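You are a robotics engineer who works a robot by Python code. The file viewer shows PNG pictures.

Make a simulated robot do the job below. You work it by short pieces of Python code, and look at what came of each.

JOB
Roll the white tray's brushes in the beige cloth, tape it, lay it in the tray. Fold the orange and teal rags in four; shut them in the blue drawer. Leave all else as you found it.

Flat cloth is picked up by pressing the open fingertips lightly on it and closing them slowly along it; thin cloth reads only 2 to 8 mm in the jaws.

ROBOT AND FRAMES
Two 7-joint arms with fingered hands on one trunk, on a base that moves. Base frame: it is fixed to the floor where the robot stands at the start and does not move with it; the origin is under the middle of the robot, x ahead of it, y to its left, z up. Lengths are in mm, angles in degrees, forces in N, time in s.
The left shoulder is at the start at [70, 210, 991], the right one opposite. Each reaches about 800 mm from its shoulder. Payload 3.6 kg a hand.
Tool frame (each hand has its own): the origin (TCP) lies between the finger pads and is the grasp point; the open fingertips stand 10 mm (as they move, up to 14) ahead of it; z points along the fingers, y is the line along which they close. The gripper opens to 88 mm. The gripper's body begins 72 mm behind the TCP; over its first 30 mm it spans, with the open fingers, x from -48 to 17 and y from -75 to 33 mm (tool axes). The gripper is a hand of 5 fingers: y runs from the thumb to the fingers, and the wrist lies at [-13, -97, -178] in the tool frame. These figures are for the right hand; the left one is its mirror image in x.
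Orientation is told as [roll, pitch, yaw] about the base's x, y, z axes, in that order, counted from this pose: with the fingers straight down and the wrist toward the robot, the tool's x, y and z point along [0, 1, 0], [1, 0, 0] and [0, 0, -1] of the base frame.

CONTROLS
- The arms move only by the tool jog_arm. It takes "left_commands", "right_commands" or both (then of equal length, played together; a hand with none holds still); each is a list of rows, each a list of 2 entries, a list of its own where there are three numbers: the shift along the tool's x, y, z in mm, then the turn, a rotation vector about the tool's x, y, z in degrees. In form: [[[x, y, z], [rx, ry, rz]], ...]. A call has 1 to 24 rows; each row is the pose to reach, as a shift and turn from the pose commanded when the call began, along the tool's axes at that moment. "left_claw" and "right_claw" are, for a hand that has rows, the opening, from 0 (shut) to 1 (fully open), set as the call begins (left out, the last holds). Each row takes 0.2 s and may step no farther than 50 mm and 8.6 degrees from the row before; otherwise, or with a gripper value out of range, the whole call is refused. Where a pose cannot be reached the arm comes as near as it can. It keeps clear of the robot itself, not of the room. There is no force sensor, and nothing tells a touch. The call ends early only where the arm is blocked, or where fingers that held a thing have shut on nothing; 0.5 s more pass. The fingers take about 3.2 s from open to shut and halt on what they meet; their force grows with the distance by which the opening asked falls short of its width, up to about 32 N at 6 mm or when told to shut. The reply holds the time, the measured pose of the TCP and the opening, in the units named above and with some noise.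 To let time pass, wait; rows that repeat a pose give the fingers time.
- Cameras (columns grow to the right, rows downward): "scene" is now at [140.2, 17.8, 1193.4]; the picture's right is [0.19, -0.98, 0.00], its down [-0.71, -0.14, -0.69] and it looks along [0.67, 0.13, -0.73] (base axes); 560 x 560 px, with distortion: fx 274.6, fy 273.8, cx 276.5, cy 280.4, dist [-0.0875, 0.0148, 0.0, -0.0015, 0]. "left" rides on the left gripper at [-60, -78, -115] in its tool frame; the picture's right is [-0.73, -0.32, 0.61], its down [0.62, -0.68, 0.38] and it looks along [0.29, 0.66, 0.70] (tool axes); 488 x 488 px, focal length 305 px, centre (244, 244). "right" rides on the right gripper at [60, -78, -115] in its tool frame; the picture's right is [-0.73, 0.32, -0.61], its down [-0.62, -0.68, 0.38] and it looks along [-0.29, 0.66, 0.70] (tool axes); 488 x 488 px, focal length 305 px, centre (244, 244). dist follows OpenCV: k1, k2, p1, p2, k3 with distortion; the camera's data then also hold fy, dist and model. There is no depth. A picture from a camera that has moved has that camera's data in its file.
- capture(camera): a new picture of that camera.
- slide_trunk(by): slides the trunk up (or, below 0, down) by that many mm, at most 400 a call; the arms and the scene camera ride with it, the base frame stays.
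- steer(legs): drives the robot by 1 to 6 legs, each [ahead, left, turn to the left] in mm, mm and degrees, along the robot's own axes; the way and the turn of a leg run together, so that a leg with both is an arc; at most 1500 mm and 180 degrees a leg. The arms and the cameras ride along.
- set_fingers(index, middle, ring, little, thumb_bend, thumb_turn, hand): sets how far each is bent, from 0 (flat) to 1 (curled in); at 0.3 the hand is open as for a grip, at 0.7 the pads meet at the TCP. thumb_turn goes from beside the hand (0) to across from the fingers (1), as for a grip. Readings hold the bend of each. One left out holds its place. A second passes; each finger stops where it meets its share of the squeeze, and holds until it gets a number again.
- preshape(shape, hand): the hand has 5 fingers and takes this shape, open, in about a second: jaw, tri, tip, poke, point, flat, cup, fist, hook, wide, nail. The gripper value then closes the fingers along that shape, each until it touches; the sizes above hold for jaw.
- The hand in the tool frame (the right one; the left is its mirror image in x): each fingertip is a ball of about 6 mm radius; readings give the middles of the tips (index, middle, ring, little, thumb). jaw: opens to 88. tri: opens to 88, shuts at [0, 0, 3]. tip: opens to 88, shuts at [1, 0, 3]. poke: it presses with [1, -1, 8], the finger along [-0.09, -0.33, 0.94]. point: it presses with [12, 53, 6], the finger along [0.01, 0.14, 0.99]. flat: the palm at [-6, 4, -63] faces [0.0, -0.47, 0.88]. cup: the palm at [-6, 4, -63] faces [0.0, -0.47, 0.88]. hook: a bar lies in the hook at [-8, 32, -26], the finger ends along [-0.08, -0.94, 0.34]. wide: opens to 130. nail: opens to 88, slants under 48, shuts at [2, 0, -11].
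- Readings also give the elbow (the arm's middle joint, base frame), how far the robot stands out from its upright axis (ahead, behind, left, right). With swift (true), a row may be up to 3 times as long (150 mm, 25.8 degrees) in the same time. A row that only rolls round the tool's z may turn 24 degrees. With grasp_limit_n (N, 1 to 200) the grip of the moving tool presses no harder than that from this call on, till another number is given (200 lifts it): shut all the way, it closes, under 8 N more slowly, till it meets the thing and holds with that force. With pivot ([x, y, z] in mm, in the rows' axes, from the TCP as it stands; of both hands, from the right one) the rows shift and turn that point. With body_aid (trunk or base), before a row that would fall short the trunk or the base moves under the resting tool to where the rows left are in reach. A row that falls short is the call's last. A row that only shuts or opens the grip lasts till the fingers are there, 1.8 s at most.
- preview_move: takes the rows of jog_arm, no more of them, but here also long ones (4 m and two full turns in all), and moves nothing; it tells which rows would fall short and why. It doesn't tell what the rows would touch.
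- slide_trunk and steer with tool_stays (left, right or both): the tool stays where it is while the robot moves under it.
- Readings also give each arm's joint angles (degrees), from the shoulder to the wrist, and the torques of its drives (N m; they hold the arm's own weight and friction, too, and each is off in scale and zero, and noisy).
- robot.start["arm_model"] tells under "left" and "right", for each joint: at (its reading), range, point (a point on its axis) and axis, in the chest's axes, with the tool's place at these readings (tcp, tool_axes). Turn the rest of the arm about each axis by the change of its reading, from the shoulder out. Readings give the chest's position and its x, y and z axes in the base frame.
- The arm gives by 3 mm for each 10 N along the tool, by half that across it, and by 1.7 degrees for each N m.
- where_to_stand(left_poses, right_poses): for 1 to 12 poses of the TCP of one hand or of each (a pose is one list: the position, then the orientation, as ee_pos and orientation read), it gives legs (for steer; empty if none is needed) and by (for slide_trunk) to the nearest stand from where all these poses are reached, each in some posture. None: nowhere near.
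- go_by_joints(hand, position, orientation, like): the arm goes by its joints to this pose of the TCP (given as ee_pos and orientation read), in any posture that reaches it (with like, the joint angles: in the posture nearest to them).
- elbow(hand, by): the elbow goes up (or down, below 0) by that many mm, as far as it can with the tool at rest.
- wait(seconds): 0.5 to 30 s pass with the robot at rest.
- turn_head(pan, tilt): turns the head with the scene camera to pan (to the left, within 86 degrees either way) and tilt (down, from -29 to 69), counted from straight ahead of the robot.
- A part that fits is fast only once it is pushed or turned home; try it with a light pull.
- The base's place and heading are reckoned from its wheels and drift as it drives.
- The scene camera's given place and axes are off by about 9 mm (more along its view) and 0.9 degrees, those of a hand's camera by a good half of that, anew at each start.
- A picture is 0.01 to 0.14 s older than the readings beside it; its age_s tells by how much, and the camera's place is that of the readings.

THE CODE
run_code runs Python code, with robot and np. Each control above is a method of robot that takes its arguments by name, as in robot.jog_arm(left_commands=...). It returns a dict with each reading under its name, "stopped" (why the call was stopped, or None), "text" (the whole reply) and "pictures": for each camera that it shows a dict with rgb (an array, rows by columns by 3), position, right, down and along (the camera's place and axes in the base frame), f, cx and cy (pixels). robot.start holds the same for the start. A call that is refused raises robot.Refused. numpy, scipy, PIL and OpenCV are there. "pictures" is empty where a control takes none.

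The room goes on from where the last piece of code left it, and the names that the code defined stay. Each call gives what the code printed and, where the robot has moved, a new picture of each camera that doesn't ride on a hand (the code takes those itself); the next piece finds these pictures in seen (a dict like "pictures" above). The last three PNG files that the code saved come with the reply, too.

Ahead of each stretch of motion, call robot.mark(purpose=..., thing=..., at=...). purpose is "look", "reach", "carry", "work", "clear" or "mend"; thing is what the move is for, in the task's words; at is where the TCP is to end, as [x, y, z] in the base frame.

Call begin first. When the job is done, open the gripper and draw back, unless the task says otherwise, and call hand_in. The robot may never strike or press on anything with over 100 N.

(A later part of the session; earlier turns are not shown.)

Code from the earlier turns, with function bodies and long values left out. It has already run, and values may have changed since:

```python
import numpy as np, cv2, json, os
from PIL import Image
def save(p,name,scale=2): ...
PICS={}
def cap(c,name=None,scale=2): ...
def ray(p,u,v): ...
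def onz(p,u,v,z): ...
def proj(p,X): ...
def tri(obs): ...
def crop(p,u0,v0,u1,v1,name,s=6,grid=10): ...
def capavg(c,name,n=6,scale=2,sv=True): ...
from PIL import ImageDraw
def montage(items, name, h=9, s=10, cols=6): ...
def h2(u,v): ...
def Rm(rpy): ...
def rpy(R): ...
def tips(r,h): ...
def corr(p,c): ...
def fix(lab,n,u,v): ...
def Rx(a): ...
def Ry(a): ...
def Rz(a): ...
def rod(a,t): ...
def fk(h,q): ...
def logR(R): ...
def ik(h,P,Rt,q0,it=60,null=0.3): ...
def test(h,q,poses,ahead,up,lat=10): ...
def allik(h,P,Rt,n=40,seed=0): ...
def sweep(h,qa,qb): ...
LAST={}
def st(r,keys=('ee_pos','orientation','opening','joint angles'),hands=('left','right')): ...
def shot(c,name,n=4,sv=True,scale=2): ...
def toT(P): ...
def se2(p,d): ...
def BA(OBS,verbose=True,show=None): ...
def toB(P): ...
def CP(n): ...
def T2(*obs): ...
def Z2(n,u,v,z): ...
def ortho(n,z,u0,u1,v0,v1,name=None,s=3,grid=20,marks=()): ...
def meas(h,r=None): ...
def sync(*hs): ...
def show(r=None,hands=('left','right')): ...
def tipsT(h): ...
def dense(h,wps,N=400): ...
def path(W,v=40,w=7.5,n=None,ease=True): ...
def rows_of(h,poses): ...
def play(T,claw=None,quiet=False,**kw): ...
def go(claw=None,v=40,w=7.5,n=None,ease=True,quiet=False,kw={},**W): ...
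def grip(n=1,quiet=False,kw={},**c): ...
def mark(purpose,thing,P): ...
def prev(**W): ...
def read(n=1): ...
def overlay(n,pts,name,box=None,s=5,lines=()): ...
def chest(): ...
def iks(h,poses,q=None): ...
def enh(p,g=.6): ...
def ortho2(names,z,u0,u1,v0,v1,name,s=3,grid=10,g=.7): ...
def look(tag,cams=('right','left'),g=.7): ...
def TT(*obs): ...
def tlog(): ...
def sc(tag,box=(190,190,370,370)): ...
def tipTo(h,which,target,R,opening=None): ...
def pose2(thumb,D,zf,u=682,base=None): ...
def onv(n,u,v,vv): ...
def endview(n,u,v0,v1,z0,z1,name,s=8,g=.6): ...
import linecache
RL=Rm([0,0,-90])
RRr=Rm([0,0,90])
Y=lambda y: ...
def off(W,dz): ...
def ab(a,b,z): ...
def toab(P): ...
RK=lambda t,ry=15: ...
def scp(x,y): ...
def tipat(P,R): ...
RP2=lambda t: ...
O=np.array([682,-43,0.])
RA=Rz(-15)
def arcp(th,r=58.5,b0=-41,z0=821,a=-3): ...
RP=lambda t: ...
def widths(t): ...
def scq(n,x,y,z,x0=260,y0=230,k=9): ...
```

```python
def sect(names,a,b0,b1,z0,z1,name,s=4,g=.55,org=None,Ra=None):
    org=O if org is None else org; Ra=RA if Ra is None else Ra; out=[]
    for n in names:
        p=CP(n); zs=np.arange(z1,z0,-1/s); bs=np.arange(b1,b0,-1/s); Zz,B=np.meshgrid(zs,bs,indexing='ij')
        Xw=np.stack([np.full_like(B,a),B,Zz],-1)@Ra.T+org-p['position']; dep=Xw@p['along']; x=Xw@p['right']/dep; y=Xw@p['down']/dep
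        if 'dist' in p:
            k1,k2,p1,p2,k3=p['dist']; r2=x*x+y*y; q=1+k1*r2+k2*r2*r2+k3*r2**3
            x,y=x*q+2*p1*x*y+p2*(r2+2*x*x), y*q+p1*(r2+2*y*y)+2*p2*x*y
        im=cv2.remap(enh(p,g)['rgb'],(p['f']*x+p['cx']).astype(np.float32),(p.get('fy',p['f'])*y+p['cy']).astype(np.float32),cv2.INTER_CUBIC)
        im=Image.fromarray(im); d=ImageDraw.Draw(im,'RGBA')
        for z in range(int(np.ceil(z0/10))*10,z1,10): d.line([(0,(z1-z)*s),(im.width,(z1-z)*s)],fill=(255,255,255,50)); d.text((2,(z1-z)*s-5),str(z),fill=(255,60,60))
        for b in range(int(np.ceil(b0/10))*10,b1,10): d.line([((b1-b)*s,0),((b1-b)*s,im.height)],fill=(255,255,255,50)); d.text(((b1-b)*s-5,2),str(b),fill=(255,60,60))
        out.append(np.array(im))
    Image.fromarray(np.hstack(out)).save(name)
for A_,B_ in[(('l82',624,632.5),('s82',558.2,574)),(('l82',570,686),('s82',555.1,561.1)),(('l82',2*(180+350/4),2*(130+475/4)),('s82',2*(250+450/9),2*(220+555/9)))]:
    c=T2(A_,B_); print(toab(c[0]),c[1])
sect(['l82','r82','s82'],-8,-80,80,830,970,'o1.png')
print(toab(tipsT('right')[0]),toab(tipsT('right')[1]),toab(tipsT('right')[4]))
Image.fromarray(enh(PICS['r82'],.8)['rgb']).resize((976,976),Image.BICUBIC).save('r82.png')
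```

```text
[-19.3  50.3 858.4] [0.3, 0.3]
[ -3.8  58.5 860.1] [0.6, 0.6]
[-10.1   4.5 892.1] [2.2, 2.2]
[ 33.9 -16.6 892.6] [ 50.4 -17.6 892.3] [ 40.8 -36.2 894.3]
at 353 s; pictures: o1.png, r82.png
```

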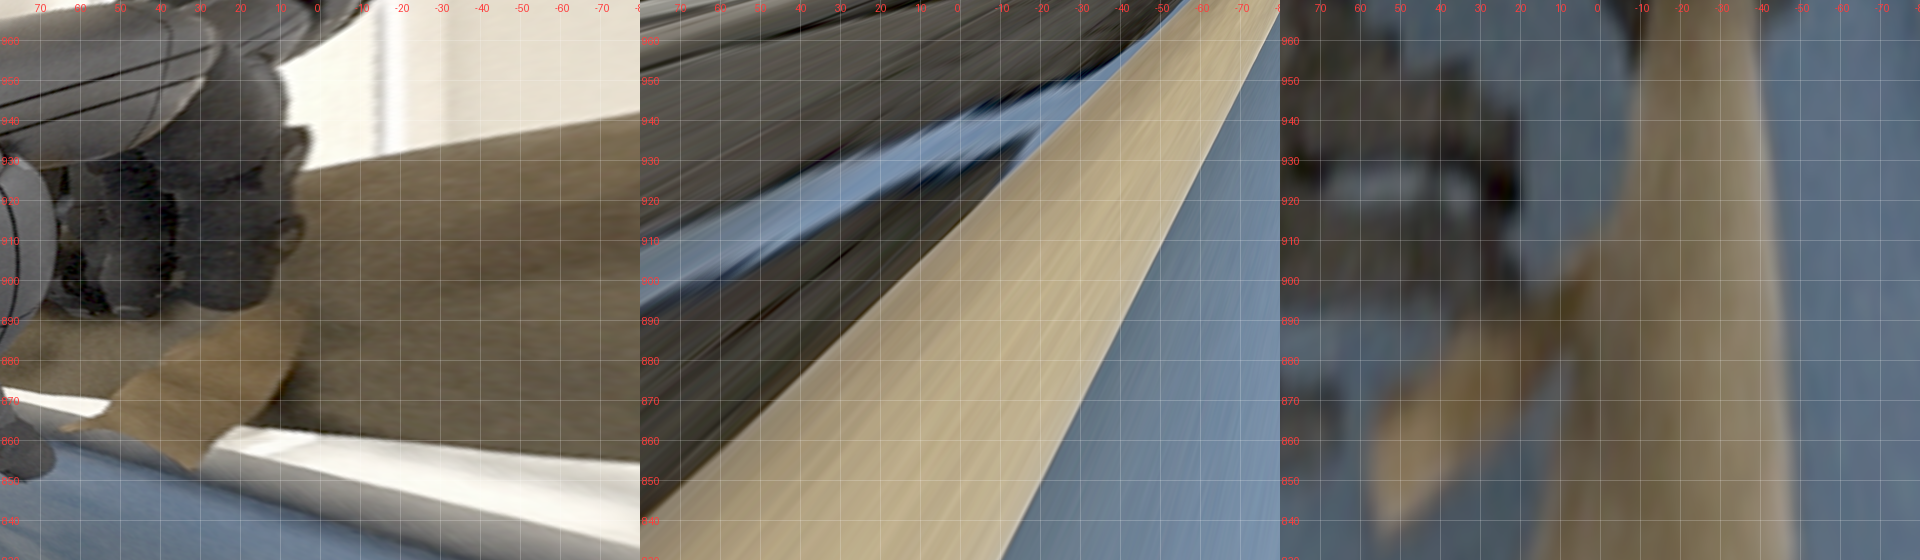

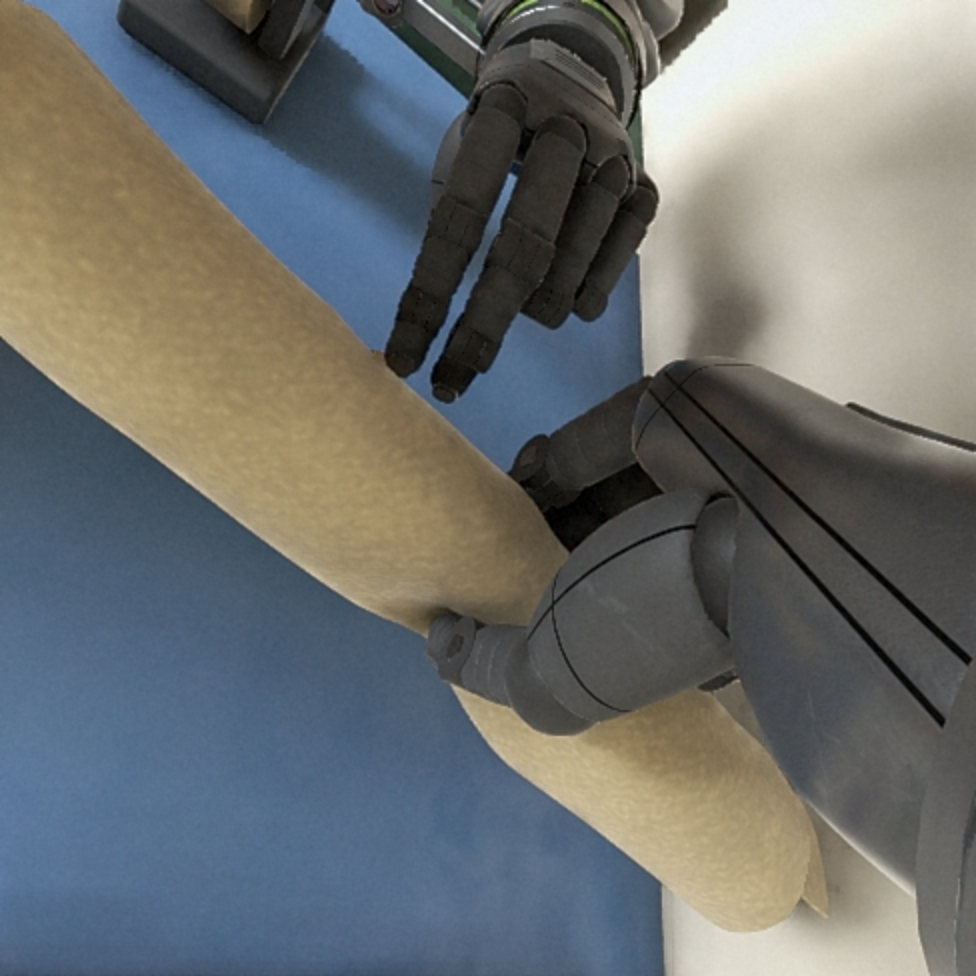

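```python
from scipy.spatial.transform import Rotation as Rot
O=np.array([662,-43,0.])
RU=lambda t: RA@Rx(t)@Rm([0,0,90])
ZB=962
def bfr(th,b,z,a=-8):
    "point given in the bundle's frame (rel. right TCP at tilt 0) for right tilt th"
    return ab(a,-25,ZB)+RA@Rx(th)@np.array([0,b,z])
def fing(th,phi,r,t,op,a=-8):
    tip=bfr(th,1+r*np.cos(np.radians(phi)),13-r*np.sin(np.radians(phi)),a)
    return (tipTo('left',1,tip,RU(t),op),RU(t))
ax=np.array([0,.605,.796]); R0=RK(-40)
Rend=RU(-85)
for sg in(1,-1):
    mids=[]
    for k in(1,2):
        Rk=R0@Rot.from_rotvec(sg*np.radians(60*k)*ax).as_matrix()
        Rf=R0@Rot.from_rotvec(sg*np.radians(180)*ax).as_matrix()
        corr=Rot.from_matrix(Rend@Rf.T).as_rotvec()*k/3
        mids.append(Rot.from_rotvec(corr).as_matrix()@Rk)
    WL=[(ab(8,95,925),R0),(ab(4,105,965),mids[0]),(ab(-2,100,995),mids[1]),(ab(-8,70,1015),Rend)]
    SW=[fing(10,5,48,-72,62),fing(15,50,35,-72,62),fing(25,95,35,-80,62),fing(50,140,33,-92,62),fing(65,175,31,-110,62),fing(72,200,30,-128,62)]
    print(sg,prev(left=WL+SW).split('\n')[0])
    if sg==1: WL1=WL
    else: WL2=WL
print([toab(p).round(0) for p,_ in SW]); print([(p+R@np.array([13,-97,-178])).round(0) for p,R in SW])
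print(prev(right=[(ab(42,-25,ZB),RP(t)) for t in(10,25,50,72)]).split('\n')[0])
```

```text
1 every row is in reach
-1 every row is in reach
[array([-38.,   3., 967.]), array([-38., -17., 942.]), array([-38., -38., 932.]), array([-38., -56., 933.]), array([-38., -69., 941.]), array([-38., -76., 952.])]
[array([462.,  88., 980.]), array([456.,  68., 956.]), array([451.,  49., 935.]), array([446.,  31., 921.]), array([441.,  11., 908.]), array([436.,  -9., 900.])]
every row is in reach
at 353 s; pictures: scene
```

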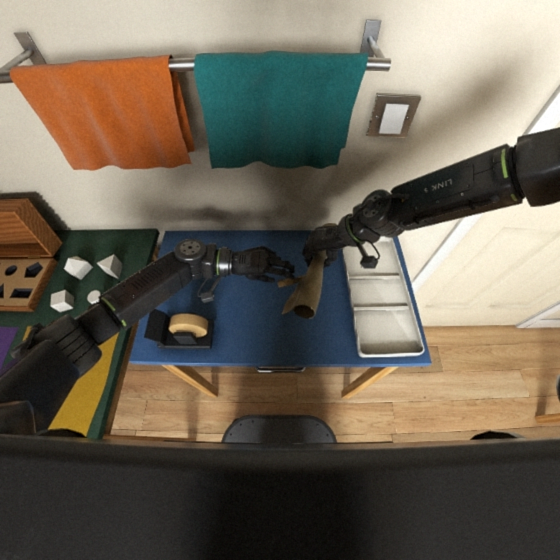

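```python
R0=np.array([[0,1,0],[1,0,0],[0,0,-1.]])
print(np.allclose(Rm([0,0,90]),RRr),np.allclose(Rm([0,0,-90]),RL))
Rs=RK(-40); Rend=RU(-85); WLs={}
SW=[fing(10,5,48,-72,62),fing(15,50,35,-72,62),fing(25,95,35,-80,62),fing(50,140,33,-92,62),fing(65,175,31,-110,62),fing(72,200,30,-128,62)]
for sg in(1,-1):
    mids=[]
    for k in(1,2):
        Rk=Rs@Rot.from_rotvec(sg*np.radians(60*k)*ax).as_matrix()
        Rf=Rs@Rot.from_rotvec(sg*np.radians(180)*ax).as_matrix()
        corr=Rot.from_matrix(Rend@Rf.T).as_rotvec()*k/3
        mids.append(Rot.from_rotvec(corr).as_matrix()@Rk)
    WLs[sg]=[(ab(8,95,925),Rs),(ab(4,105,965),mids[0]),(ab(-2,100,995),mids[1]),(ab(-8,70,1015),Rend)]
    print(sg,prev(left=WLs[sg]+SW).split('\n')[0])
print([toab(p).round(0) for p,_ in SW]); print([(p+R@np.array([13,-97,-178])).round(0) for p,R in SW])
print(prev(right=[(ab(42,-25,ZB),RP(t)) for t in(10,25,50,72)]).split('\n')[0])
```

```text
True True
1 left hand would fall short: row 3, 4, 5, 6, 7, 8, 9, 10 (row 3: joint 6, 7 at its end (1 is at the shoulder); short by 6.0 mm and 14.0 degrees; another posture of the arm reaches the last pose; with body_aid the robot looks for a place from which the rows are in reach)
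-1 left hand would fall short: row 4, 5, 6, 7, 8, 9, 10 (row 4: joint 6, 7 at its end (1 is at the shoulder); short by 8.0 mm and 77.0 degrees; another posture of the arm reaches the last pose; with body_aid the robot looks for a place from which the rows are in reach)
[array([  -8.,   13., 1015.]), array([ -8.,  -7., 991.]), array([ -8., -21., 978.]), array([ -8., -30., 975.]), array([ -8., -31., 973.]), array([ -8., -30., 971.])]
[array([ 681.,  110., 1163.]), array([ 676.,   90., 1138.]), array([ 677.,   95., 1105.]), array([ 681.,  109., 1066.]), array([ 685.,  126., 1003.]), array([686., 126., 937.])]
every row is in reach
at 353 s; pictures: scene
```

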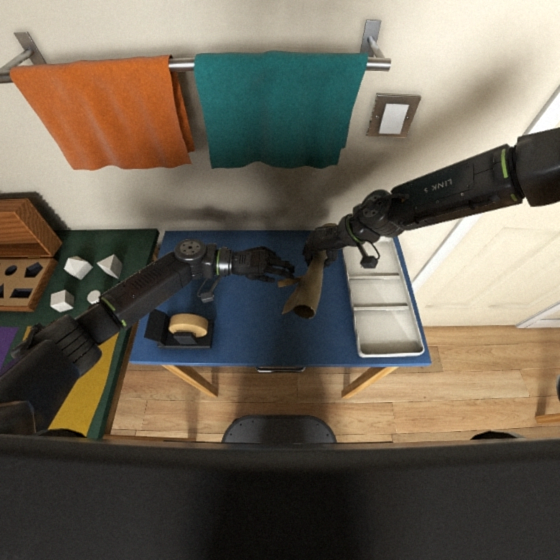

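```python
print(LAST['left_joint angles'])
iks('left',WLs[-1]+SW);
```

```text
[34.3, 29.9, -57.3, 75.8, 136.0, -53.6, -111.1]
   left [694.3  46.7 925. ] q [ 28.  31. -38.  86. 116. -63. -94.] err 0.0 0.0 elbow [ 440.  362. 1012.] wrist [703. 236. 997.]
   left [693.   57.4 965. ] q [ 43.  36. -52.  83. 118. -63. -26.] err 0.0 0.0 elbow [ 484.  381. 1062.] wrist [ 739.  236. 1049.]
   left [686.   54.1 995. ] q [ 53.  41. -64.  88. 117. -63.  42.] err 0.0 0.0 elbow [ 499.  400. 1102.] wrist [ 736.  231. 1081.]
   left [ 672.4   26.7 1015. ] q [ 67.  45. -80. 101. 114. -59. 117.] err 0.0 0.0 elbow [ 514.  414. 1153.] wrist [ 704.  193. 1127.]
   left [ 657.6  -28.4 1015.3] q [ 81.  35. -94. 105. 104. -56. 137.] err 0.0 0.0 elbow [ 558.  372. 1200.] wrist [ 682.  109. 1162.]
   left [652.4 -48.  990.9] q [ 77.  32. -93. 103.  99. -55. 139.] err 0.0 0.0 elbow [ 562.  356. 1178.] wrist [ 676.   90. 1138.]
   left [648.8 -61.3 978.3] q [ 67.  32. -86. 101. 100. -53. 133.] err 0.0 0.0 elbow [ 549.  356. 1137.] wrist [ 678.   95. 1105.]
   left [646.5 -69.9 975. ] q [ 55.  31. -76.  97. 105. -52. 120.] err 0.0 0.0 elbow [ 524.  354. 1088.] wrist [ 681.  108. 1066.]
   left [646.1 -71.3 973. ] q [ 37.  26. -58.  89. 114. -58. 101.] err 0.0 0.0 elbow [ 479.  331. 1023.] wrist [ 686.  125. 1003.]
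   left [646.4 -70.3 970.6] q [ 28.  17. -47.  77. 124. -67.  85.] err 0.0 0.0 elbow [449. 291. 986.] wrist [686. 126. 937.]
at 353 s; pictures: none, as the robot has not moved
```

```python
mark('work','tape strip',SW[0][0])
WL=WLs[-1]
go(left=WL[:3],right=[(ab(50,-22,912),RP(3)),(ab(45,-24,942),RP(7)),(ab(42,-25,ZB),RP(10))],claw={'left':62},n=19,w=8)
print(prev(left=WL[3:]+SW).split('\n')[0], toT(LAST['left_elbow']),toT(LAST['right_elbow']))
shot('left','l83',n=1); shot('right','r83',n=1); shot('scene','s83',n=2,sv=False)
Image.fromarray(enh(PICS['s83'],.55)['rgb']).crop((240,200,370,340)).resize((910,980),Image.BICUBIC).save('m1.png')
```

```text
t 357.5 stopped None
  left [685.5  54.6 995.7] [-74.4  37.  -33.6] open 59.9 err [-0.5  0.4  0.7] q [ 74  44 -95  89 140 -50  30]
  right [696.3 -78.1 963. ] [ 0.3 -9.9 74.6] open 11.0 err [ 0.2 -0.   1. ] q [ 111   40 -141  109  -16   12  102]
every row is in reach [ 520.4  413.4 1172. ] [ 534.  -383.1 1307. ]
at 358 s; pictures: scene, l83.png, r83.png, m1.png
```

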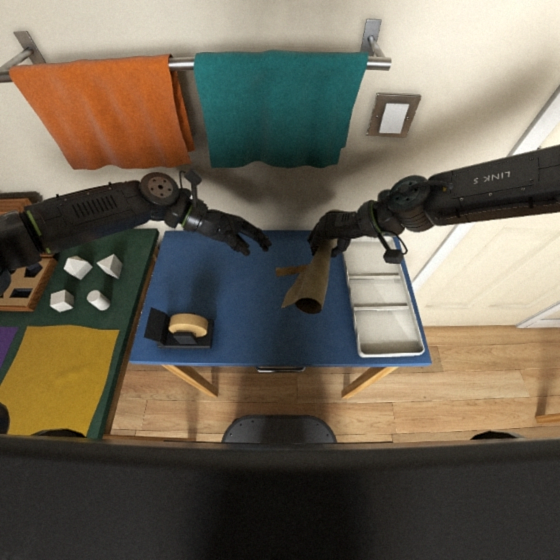

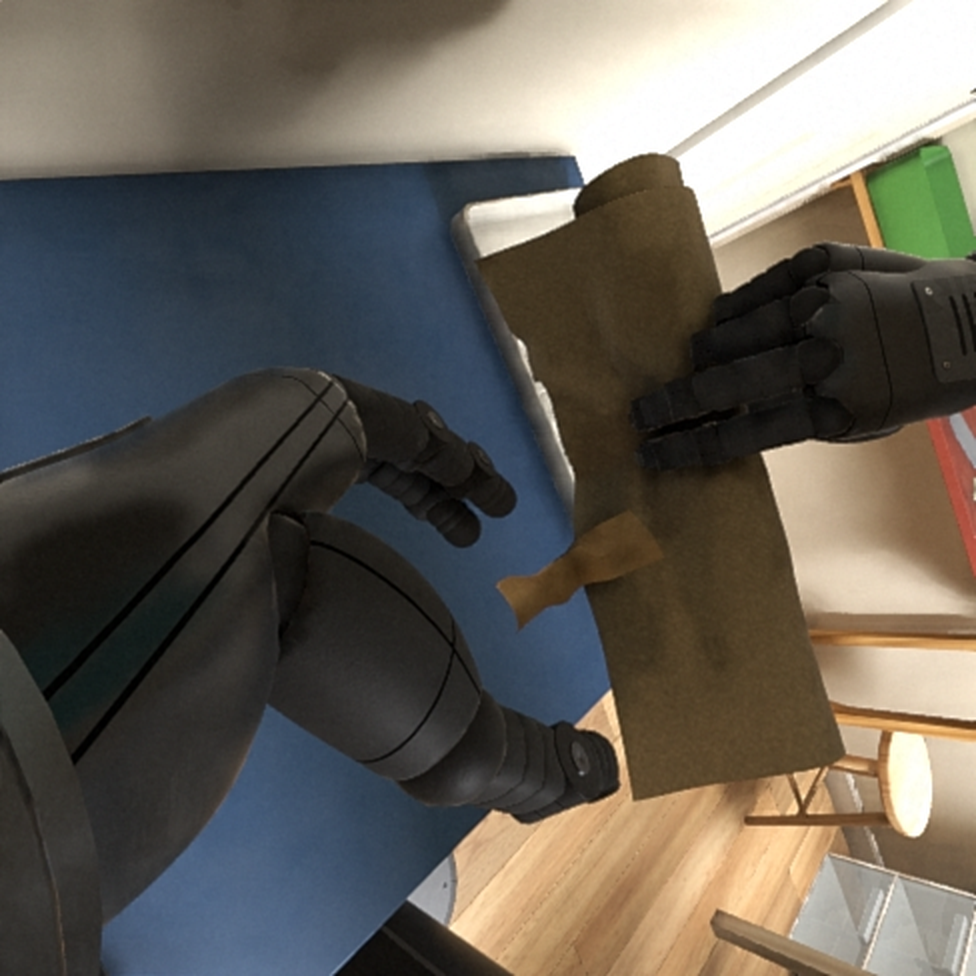

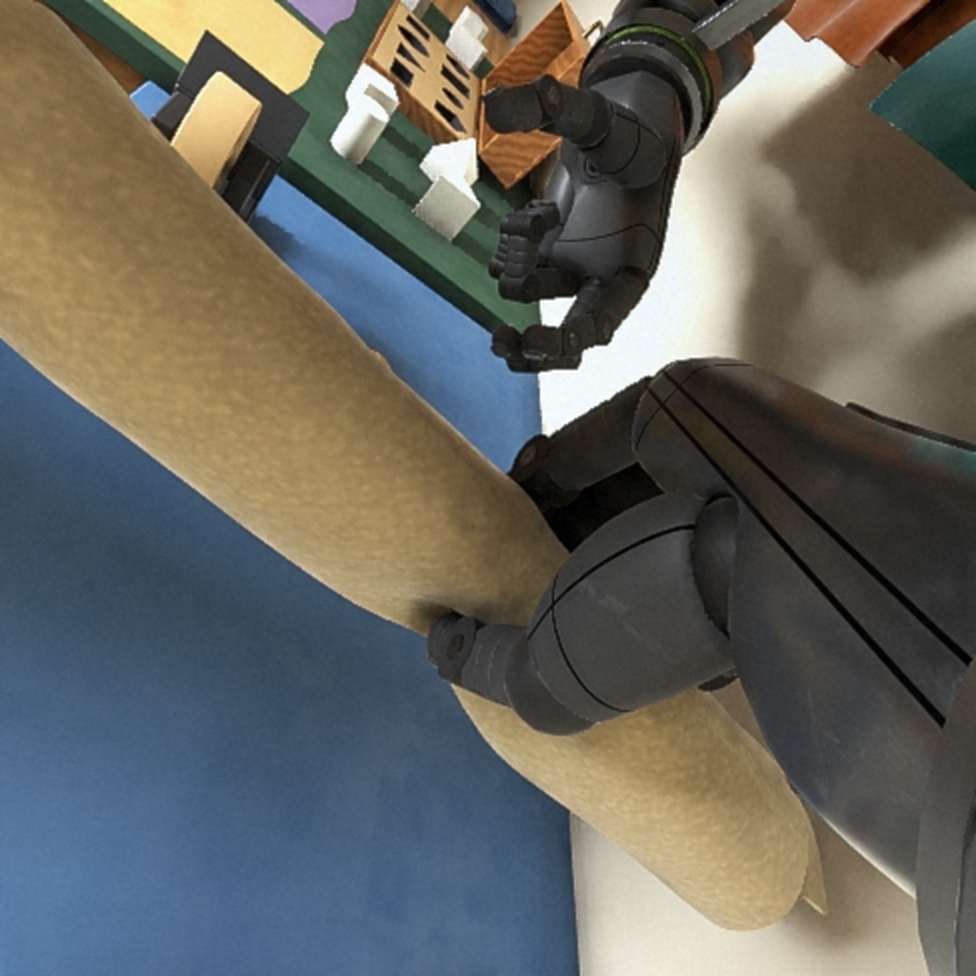

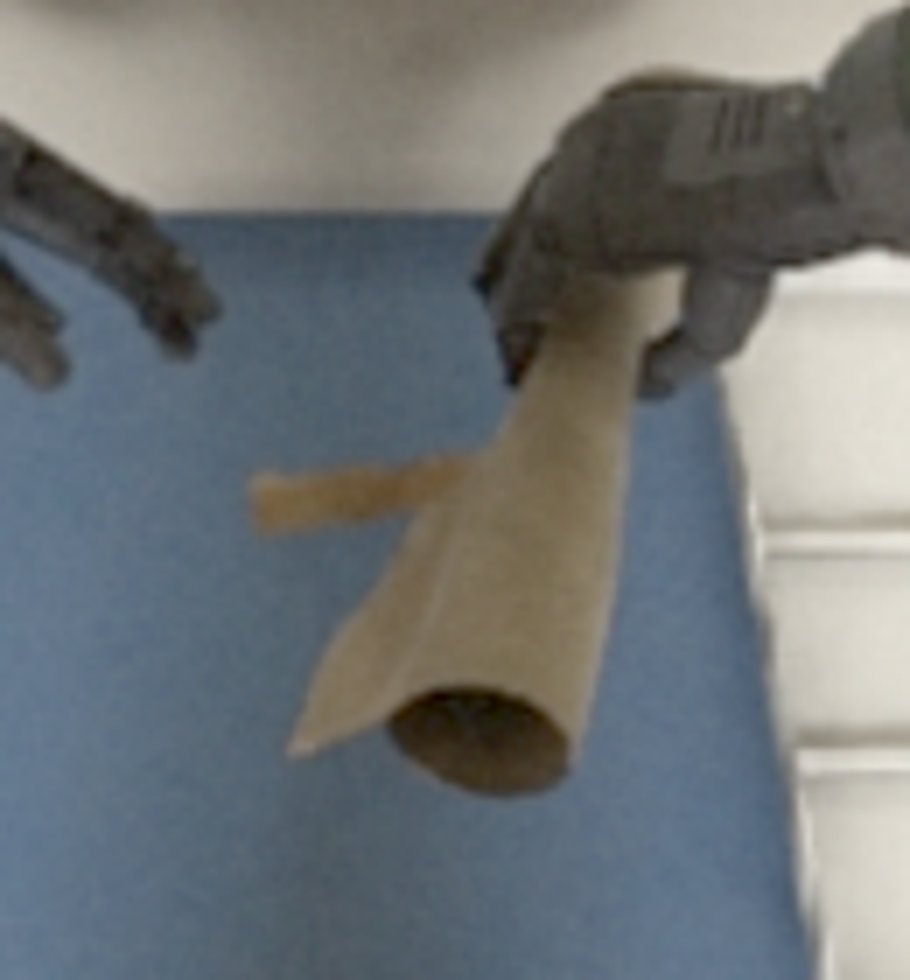

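```python
def s2(x,y,x0=240,y0=200,k=7): return (2*(x0+x/k),2*(y0+y/k))
for A_,B_ in[((498,585),(248,480)),((520,629),(258,533)),((585,585),(420,515))]:
    c=T2(('l83',*A_),('s83',*s2(*B_))); print(toab(c[0]),c[1])
for xy in[(628,513),(663,556)]: print([toab(Z2('l83',*xy,z)).round(0) for z in(955,962,969)])
```

```text
Traceback (most recent call last):
  File "code138", line 3, in <module>
    c=T2(('l83',*A_),('s83',*s2(*B_))); print(toab(c[0]),c[1])
  File "code18", line 43, in T2
    def T2(*obs): return tri([(CP(n),*h2(u,v)) for n,u,v in obs])
                               ~~^^^
  File "code18", line 40, in CP
    q=corr(PICS[n],CAL[CAMOF[n]])
TypeError: 'numpy.ndarray' object is not callable
at 358 s; pictures: none, as the robot has not moved
```

```python
import ast
srcs={k:''.join(v[2]) for k,v in linecache.cache.items() if k.startswith('code') and len(v)>=3}
defs={}
for k in sorted(srcs,key=lambda x:int(x[4:]) if x[4:].isdigit() else 0):
    try: tree=ast.parse(srcs[k])
    except Exception: continue
    for nd in tree.body:
        if isinstance(nd,ast.FunctionDef): defs[nd.name]=ast.get_source_segment(srcs[k],nd)
for nm,sr in defs.items():
    if not callable(globals().get(nm)): print('restoring',nm); exec(sr,globals())
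print(sorted(defs))
for A_,B_ in[((498,585),(248,480)),((520,629),(258,533)),((585,585),(420,515))]:
    c=T2(('l83',*A_),('s83',*s2(*B_))); print(toab(c[0]),c[1])
for xy in[(628,513),(663,556)]: print([toab(Z2('l83',*xy,z)).round(0) for z in(955,962,969)])
```

```text
restoring corr
['BA', 'CP', 'Rm', 'Rx', 'Ry', 'Rz', 'T2', 'TT', 'Z2', 'ab', 'allik', 'arcp', 'bfr', 'cap', 'capavg', 'chest', 'corr', 'crop', 'dense', 'endview', 'enh', 'fing', 'fix', 'fk', 'go', 'grip', 'h2', 'ik', 'iks', 'logR', 'look', 'mark', 'meas', 'montage', 'off', 'onv', 'onz', 'ortho', 'ortho2', 'overlay', 'path', 'play', 'pose2', 'prev', 'proj', 'ray', 'read', 'rod', 'rows_of', 'rpy', 's2', 'save', 'sc', 'scp', 'scq', 'se2', 'sect', 'shot', 'show', 'st', 'sweep', 'sync', 'test', 'tipTo', 'tipat', 'tips', 'tipsT', 'tlog', 'toB', 'toT', 'toab', 'tri', 'widths']
[ -3.9  61.1 941. ] [1.3, 1.3]
[-21.2  53.6 940.2] [0.7, 0.7]
[ -9.4  11.9 942.2] [4.9, 4.9]
[array([ 12.,  -3., 955.]), array([ 13.,   6., 962.]), array([ 13.,  15., 969.])]
[array([ -9., -20., 955.]), array([ -7., -11., 962.]), array([ -6.,  -1., 969.])]
at 358 s; pictures: none, as the robot has not moved
```

```python
SW=[fing(10,5,48,-72,62,-4),fing(15,50,36,-72,62,-5),fing(25,95,35,-80,62,-6),fing(50,140,33,-92,62,-7),fing(65,175,31,-110,62,-7),fing(72,200,30,-128,62,-7)]
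RB=lambda t:(ab(42,-25,ZB),RP(t))
mark('work','tape strip',SW[2][0])
go(left=[WL[3]]+SW[:3],right=[RB(10),RB(10),RB(15),RB(25)],n=20)
shot('left','l84',n=1,sv=False); shot('right','r84',n=1); shot('scene','s84',n=2,sv=False)
Image.fromarray(enh(PICS['l84'],.55)['rgb']).resize((976,976),Image.BICUBIC).save('l84.png')
Image.fromarray(enh(PICS['s84'],.55)['rgb']).crop((240,200,370,340)).resize((910,980),Image.BICUBIC).save('m1.png')
```

```text
t 362.8 stopped None
  left [650.4 -61.6 978.3] [ 0.9 80.  75.7] open 59.8 err [-0.3  0.2  0. ] q [  91   28 -116  101  126  -33  120]
  right [696.7 -79.1 962.7] [  0.  -25.   74.9] open 11.0 err [ 0.6 -1.   0.7] q [  89   54 -119  107  -15   17   86]
at 365 s; pictures: scene, r84.png, l84.png, m1.png
```

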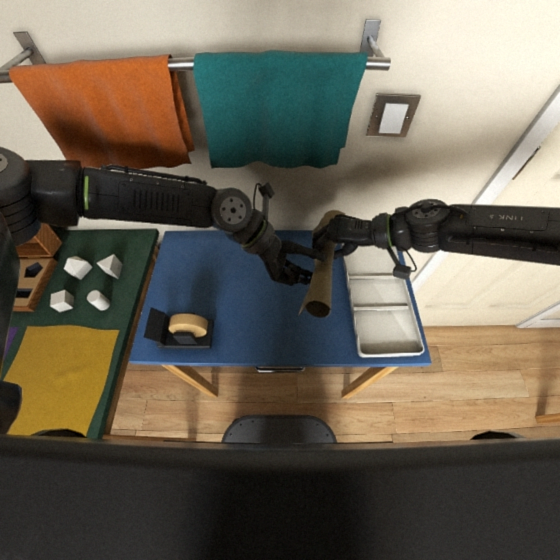

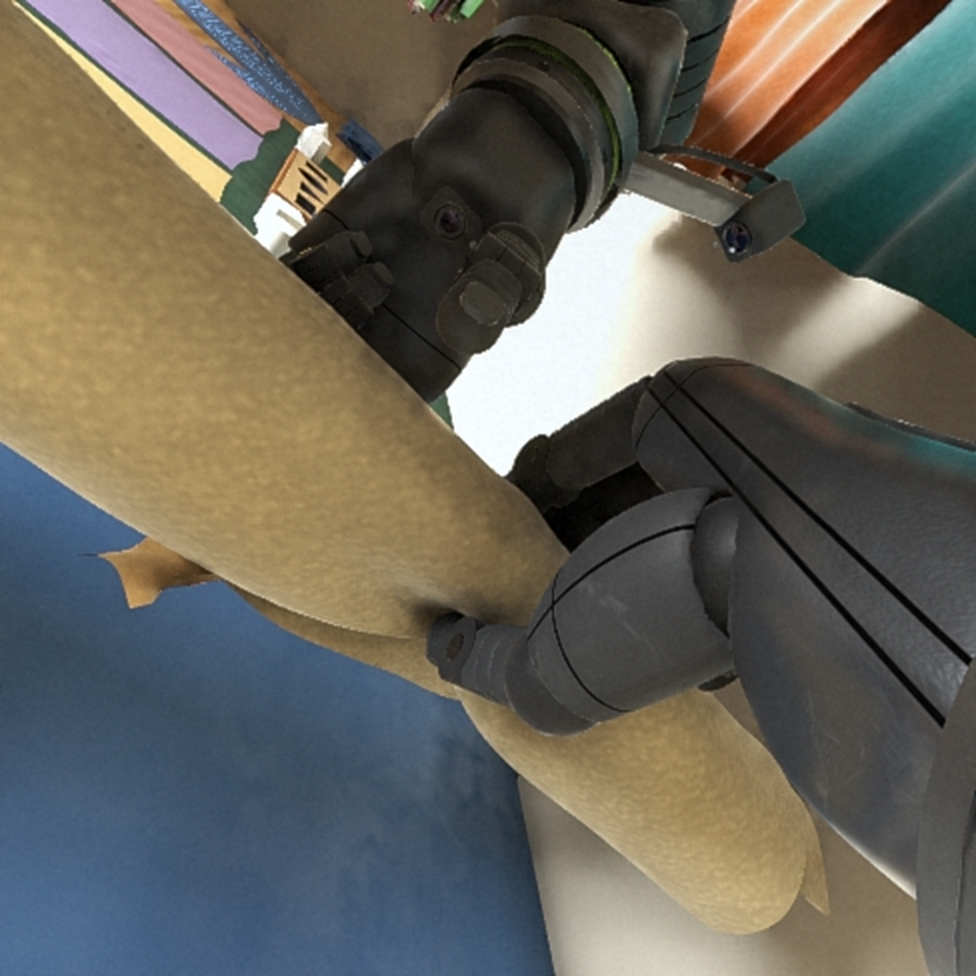

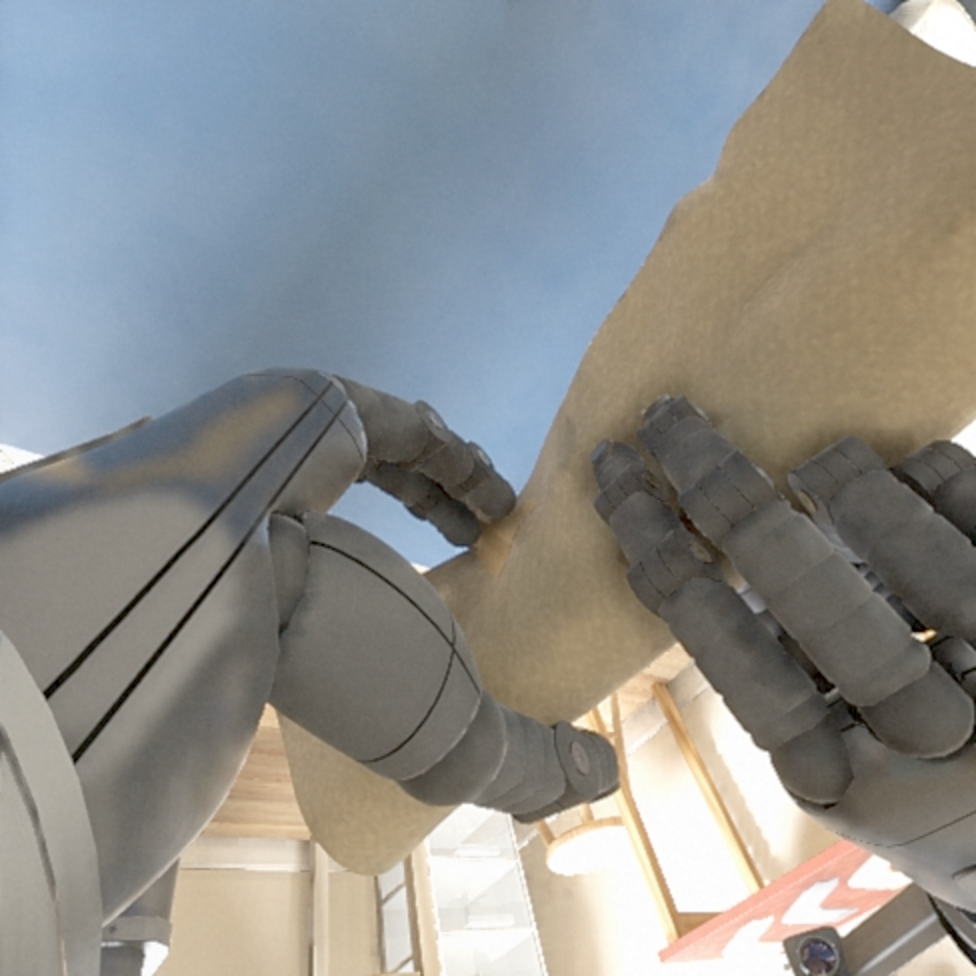

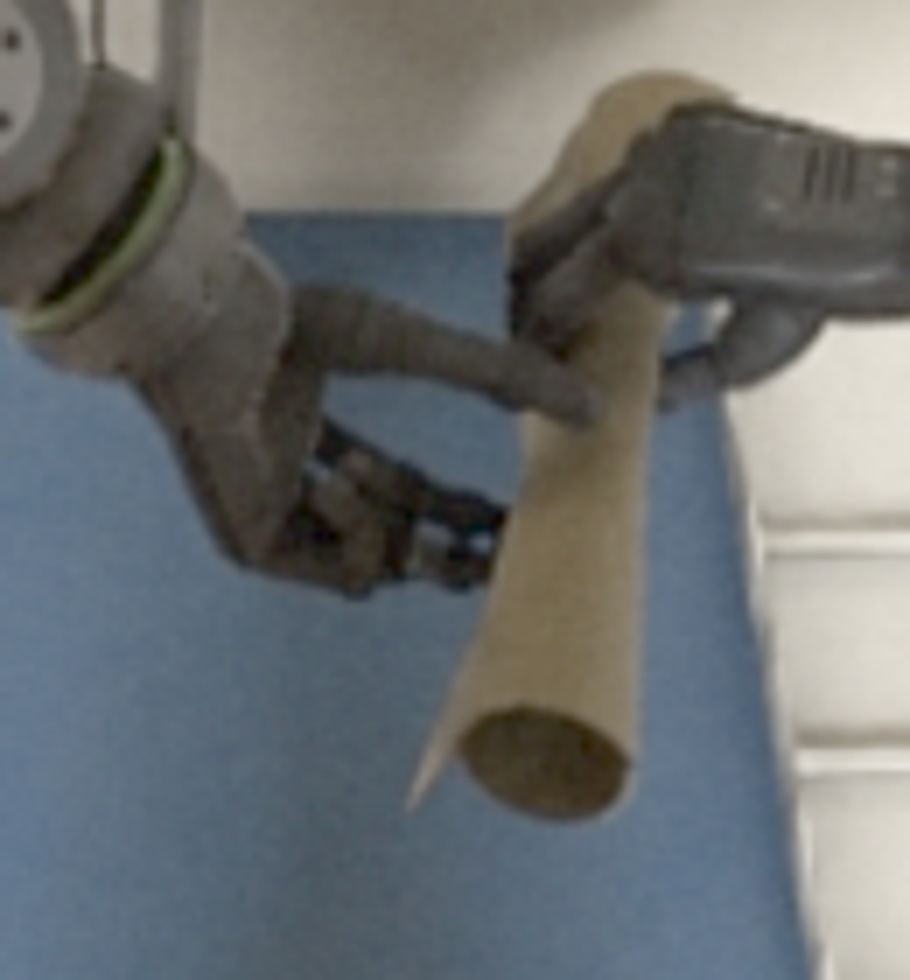

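```python
sect(['l84','r84','s84'],-7,-100,40,880,1030,'o1.png')
print([toab(x).round(0) for x in tipsT('left')[[0,1,4]]],[toab(x).round(0) for x in tipsT('right')[[0,1,4]]])
print(toab(CP('r84')['position']),toab(CP('l84')['position']))
p=CP('r84')
for xy in[(80,553),(131,609),(147,539),(215,580)]:
    o_=toab(p['position']); q_=toab(Z2('r84',*xy,900)); d_=q_-o_
    print(xy,[(o_+d_*(a_-o_[0])/d_[0]).round(0) for a_ in(-20,-10,0)])
```

```text
[array([  1., -17., 941.]), array([-14., -18., 941.]), array([  -6.,  -29., 1016.])] [array([ 35., -17., 964.]), array([ 51., -18., 963.]), array([ 42., -35., 957.])]
[ -17.8 -147.6 1038.5] [  53.    84.8 1074.3]
(80, 553) [array([ -20., -133., 1023.]), array([ -10., -199., 1094.]), array([   0., -264., 1164.])]
(131, 609) [array([-20.,  90., 769.]), array([  -10., -1008.,  2014.]), array([    0., -2106.,  3260.])]
(147, 539) [array([ -20., -117., 1010.]), array([ -10., -258., 1143.]), array([   0., -398., 1277.])]
(215, 580) [array([ -20., -175., 1064.]), array([-10., -49., 945.]), array([  0.,  78., 826.])]
at 365 s; pictures: o1.png
```

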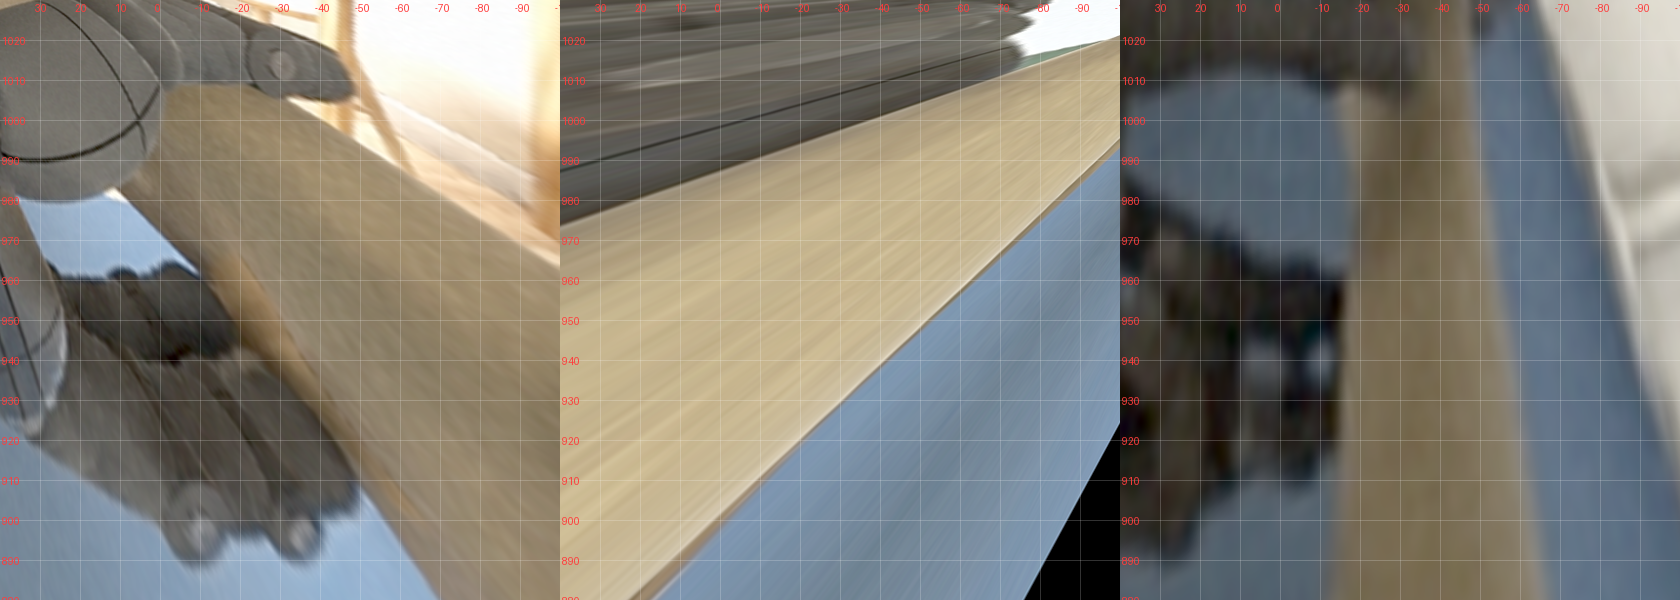

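```python
mark('work','tape strip',ab(-7,-35,970))
go(left=[(ab(-7,-28,976),RU(-84)),(ab(-7,-35,975),RU(-90))],right=[RB(34),RB(45)],claw={'left':58},n=7)
shot('right','r85',n=1); shot('left','l85',n=1,sv=False); shot('scene','s85',n=1,sv=False)
sect(['l85','r85','s85'],-7,-100,40,880,1030,'o1.png')
Image.fromarray(enh(PICS['l85'],.55)['rgb']).resize((976,976),Image.BICUBIC).save('l84.png')
```

```text
t 367.5 stopped None
  left [645.5 -75.3 975.7] [-112.7   89.9  -37.8] open 56.5 err [-0.7 -0.3  0.7] q [  80   30 -108   98  131  -33  110]
  right [696.2 -79.3 963. ] [  0.2 -44.8  74.6] open 10.3 err [ 0.1 -1.2  1. ] q [ 56  58 -87 100  -2  30  61]
at 368 s; pictures: scene, r85.png, o1.png, l84.png
```

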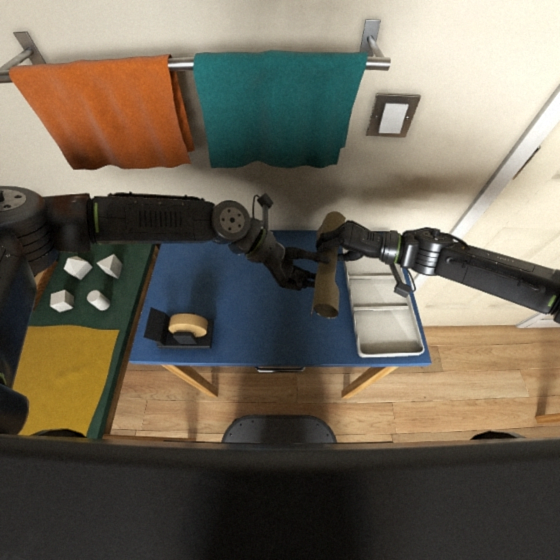

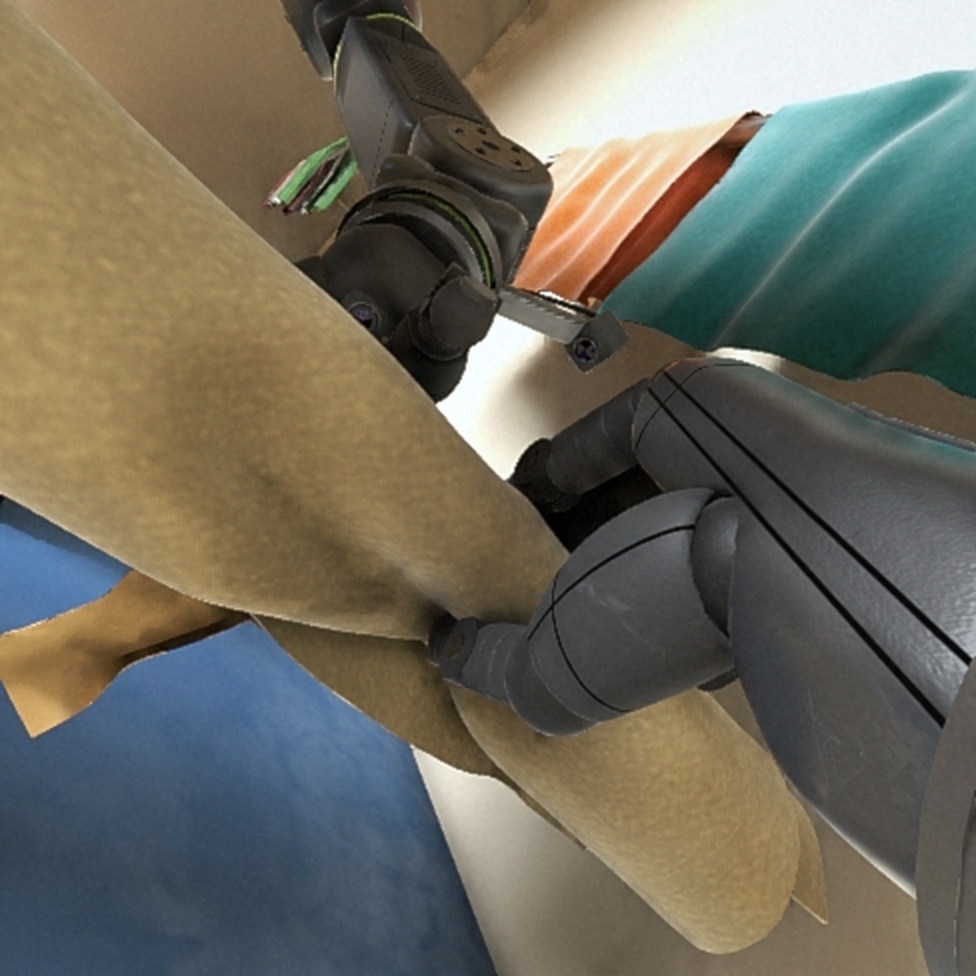

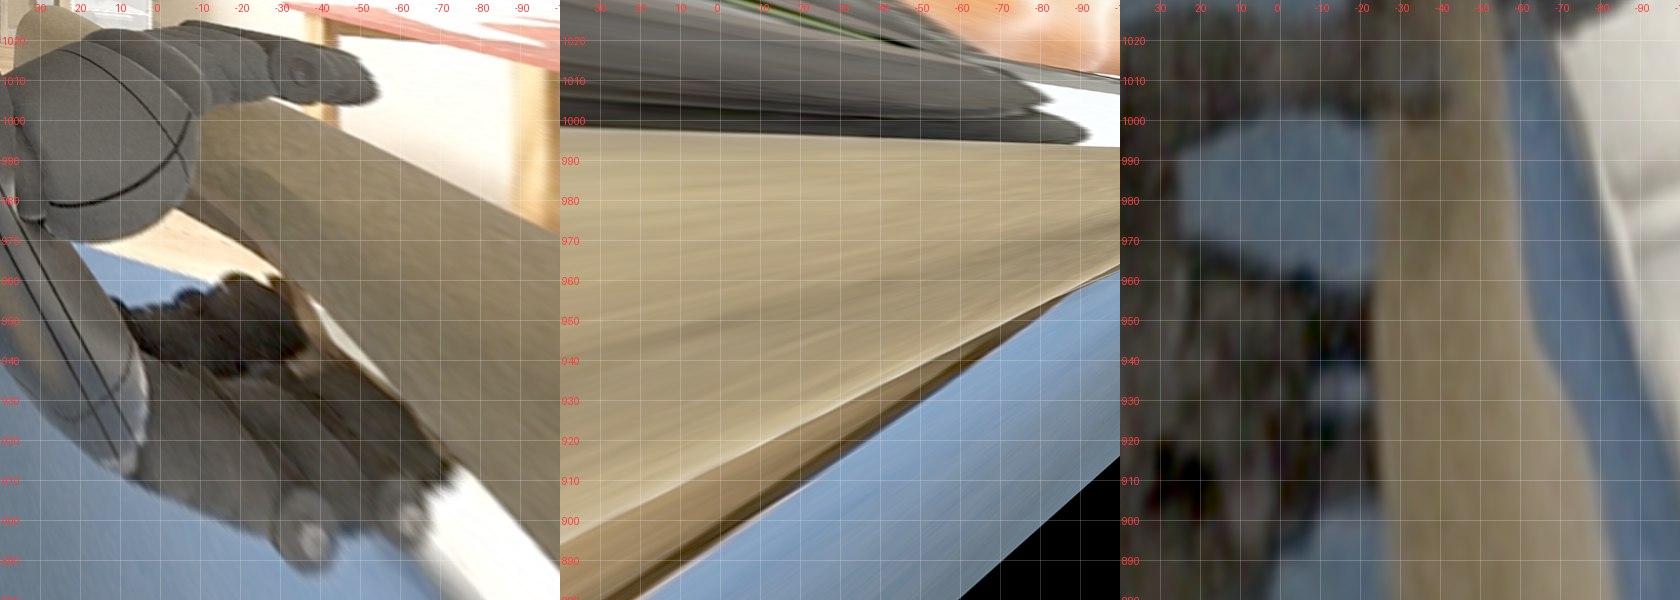

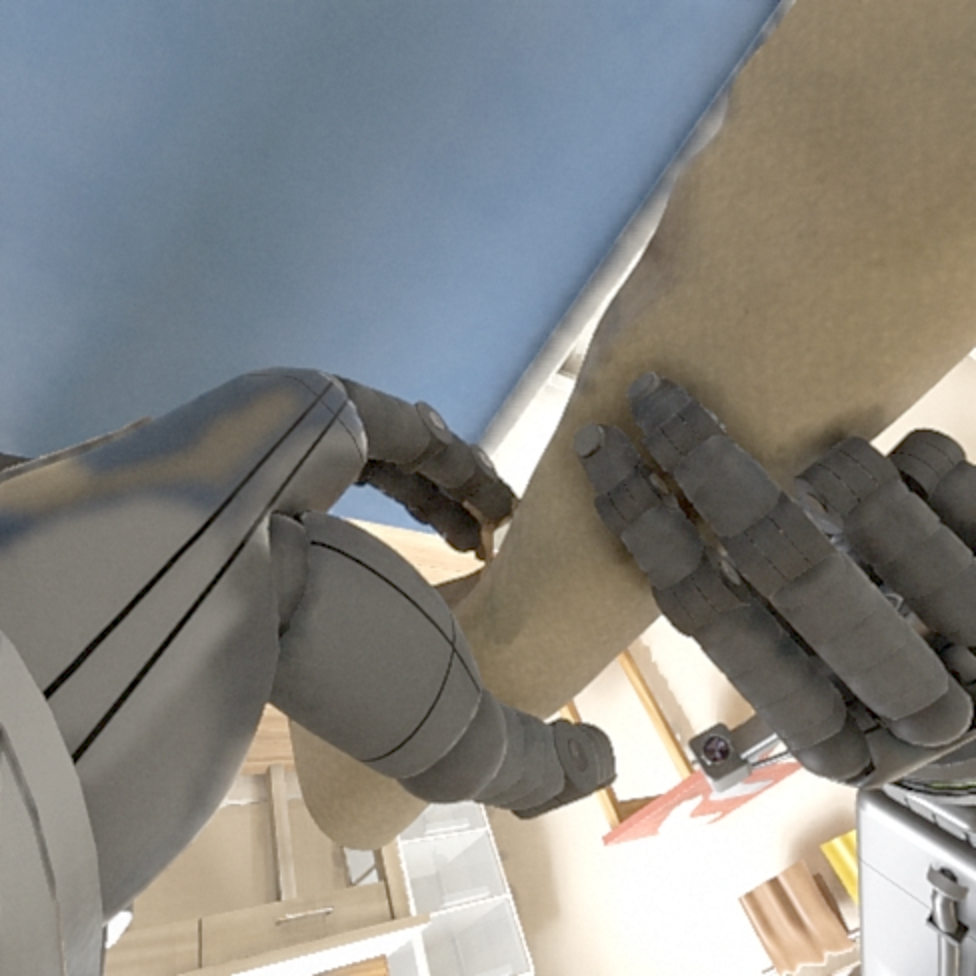

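```python
go(left=[(ab(-7,-42,973),RU(-101)),(ab(-7,-44,971),RU(-114))],right=[RB(49),RB(52)],n=6)
shot('right','r86',n=1)
go(left=[(ab(-7,-42,970),RU(-114))],claw={'left':0},n=7,ease=False,kw=dict(grasp_limit_n=9))
print([toab(x).round(0) for x in tipsT('left')[[0,1,4]]],LAST['right_opening'])
shot('right','r87',n=1); shot('left','l87',n=1,sv=False); shot('scene','s87',n=1,sv=False)
Image.fromarray(enh(PICS['s87'],.55)['rgb']).crop((250,200,380,340)).resize((910,980),Image.BICUBIC).save('m1.png')
```

```text
t 369.5 stopped None
  left [643.5 -83.6 971.1] [ 180.    66.1 -105.1] open 56.7 err [-0.4  0.1  0.1] q [ 52  29 -83  87 142 -44  84]
  right [696.5 -78.9 962.8] [  0.1 -52.   74.9] open 10.3 err [ 0.4 -0.9  0.8] q [ 49  56 -80  97   4  37  54]
t 374.9 stopped None
  left [643.6 -83.  970.3] [-179.9   66.  -105.1] open 10.4 err [-0.8 -1.2  0.3] q [ 52  29 -83  86 142 -45  84]
[array([  1., -50., 965.]), array([-15., -48., 967.]), array([ -8., -36., 995.])] 10.3
at 375 s; pictures: scene, r86.png, r87.png, m1.png
```

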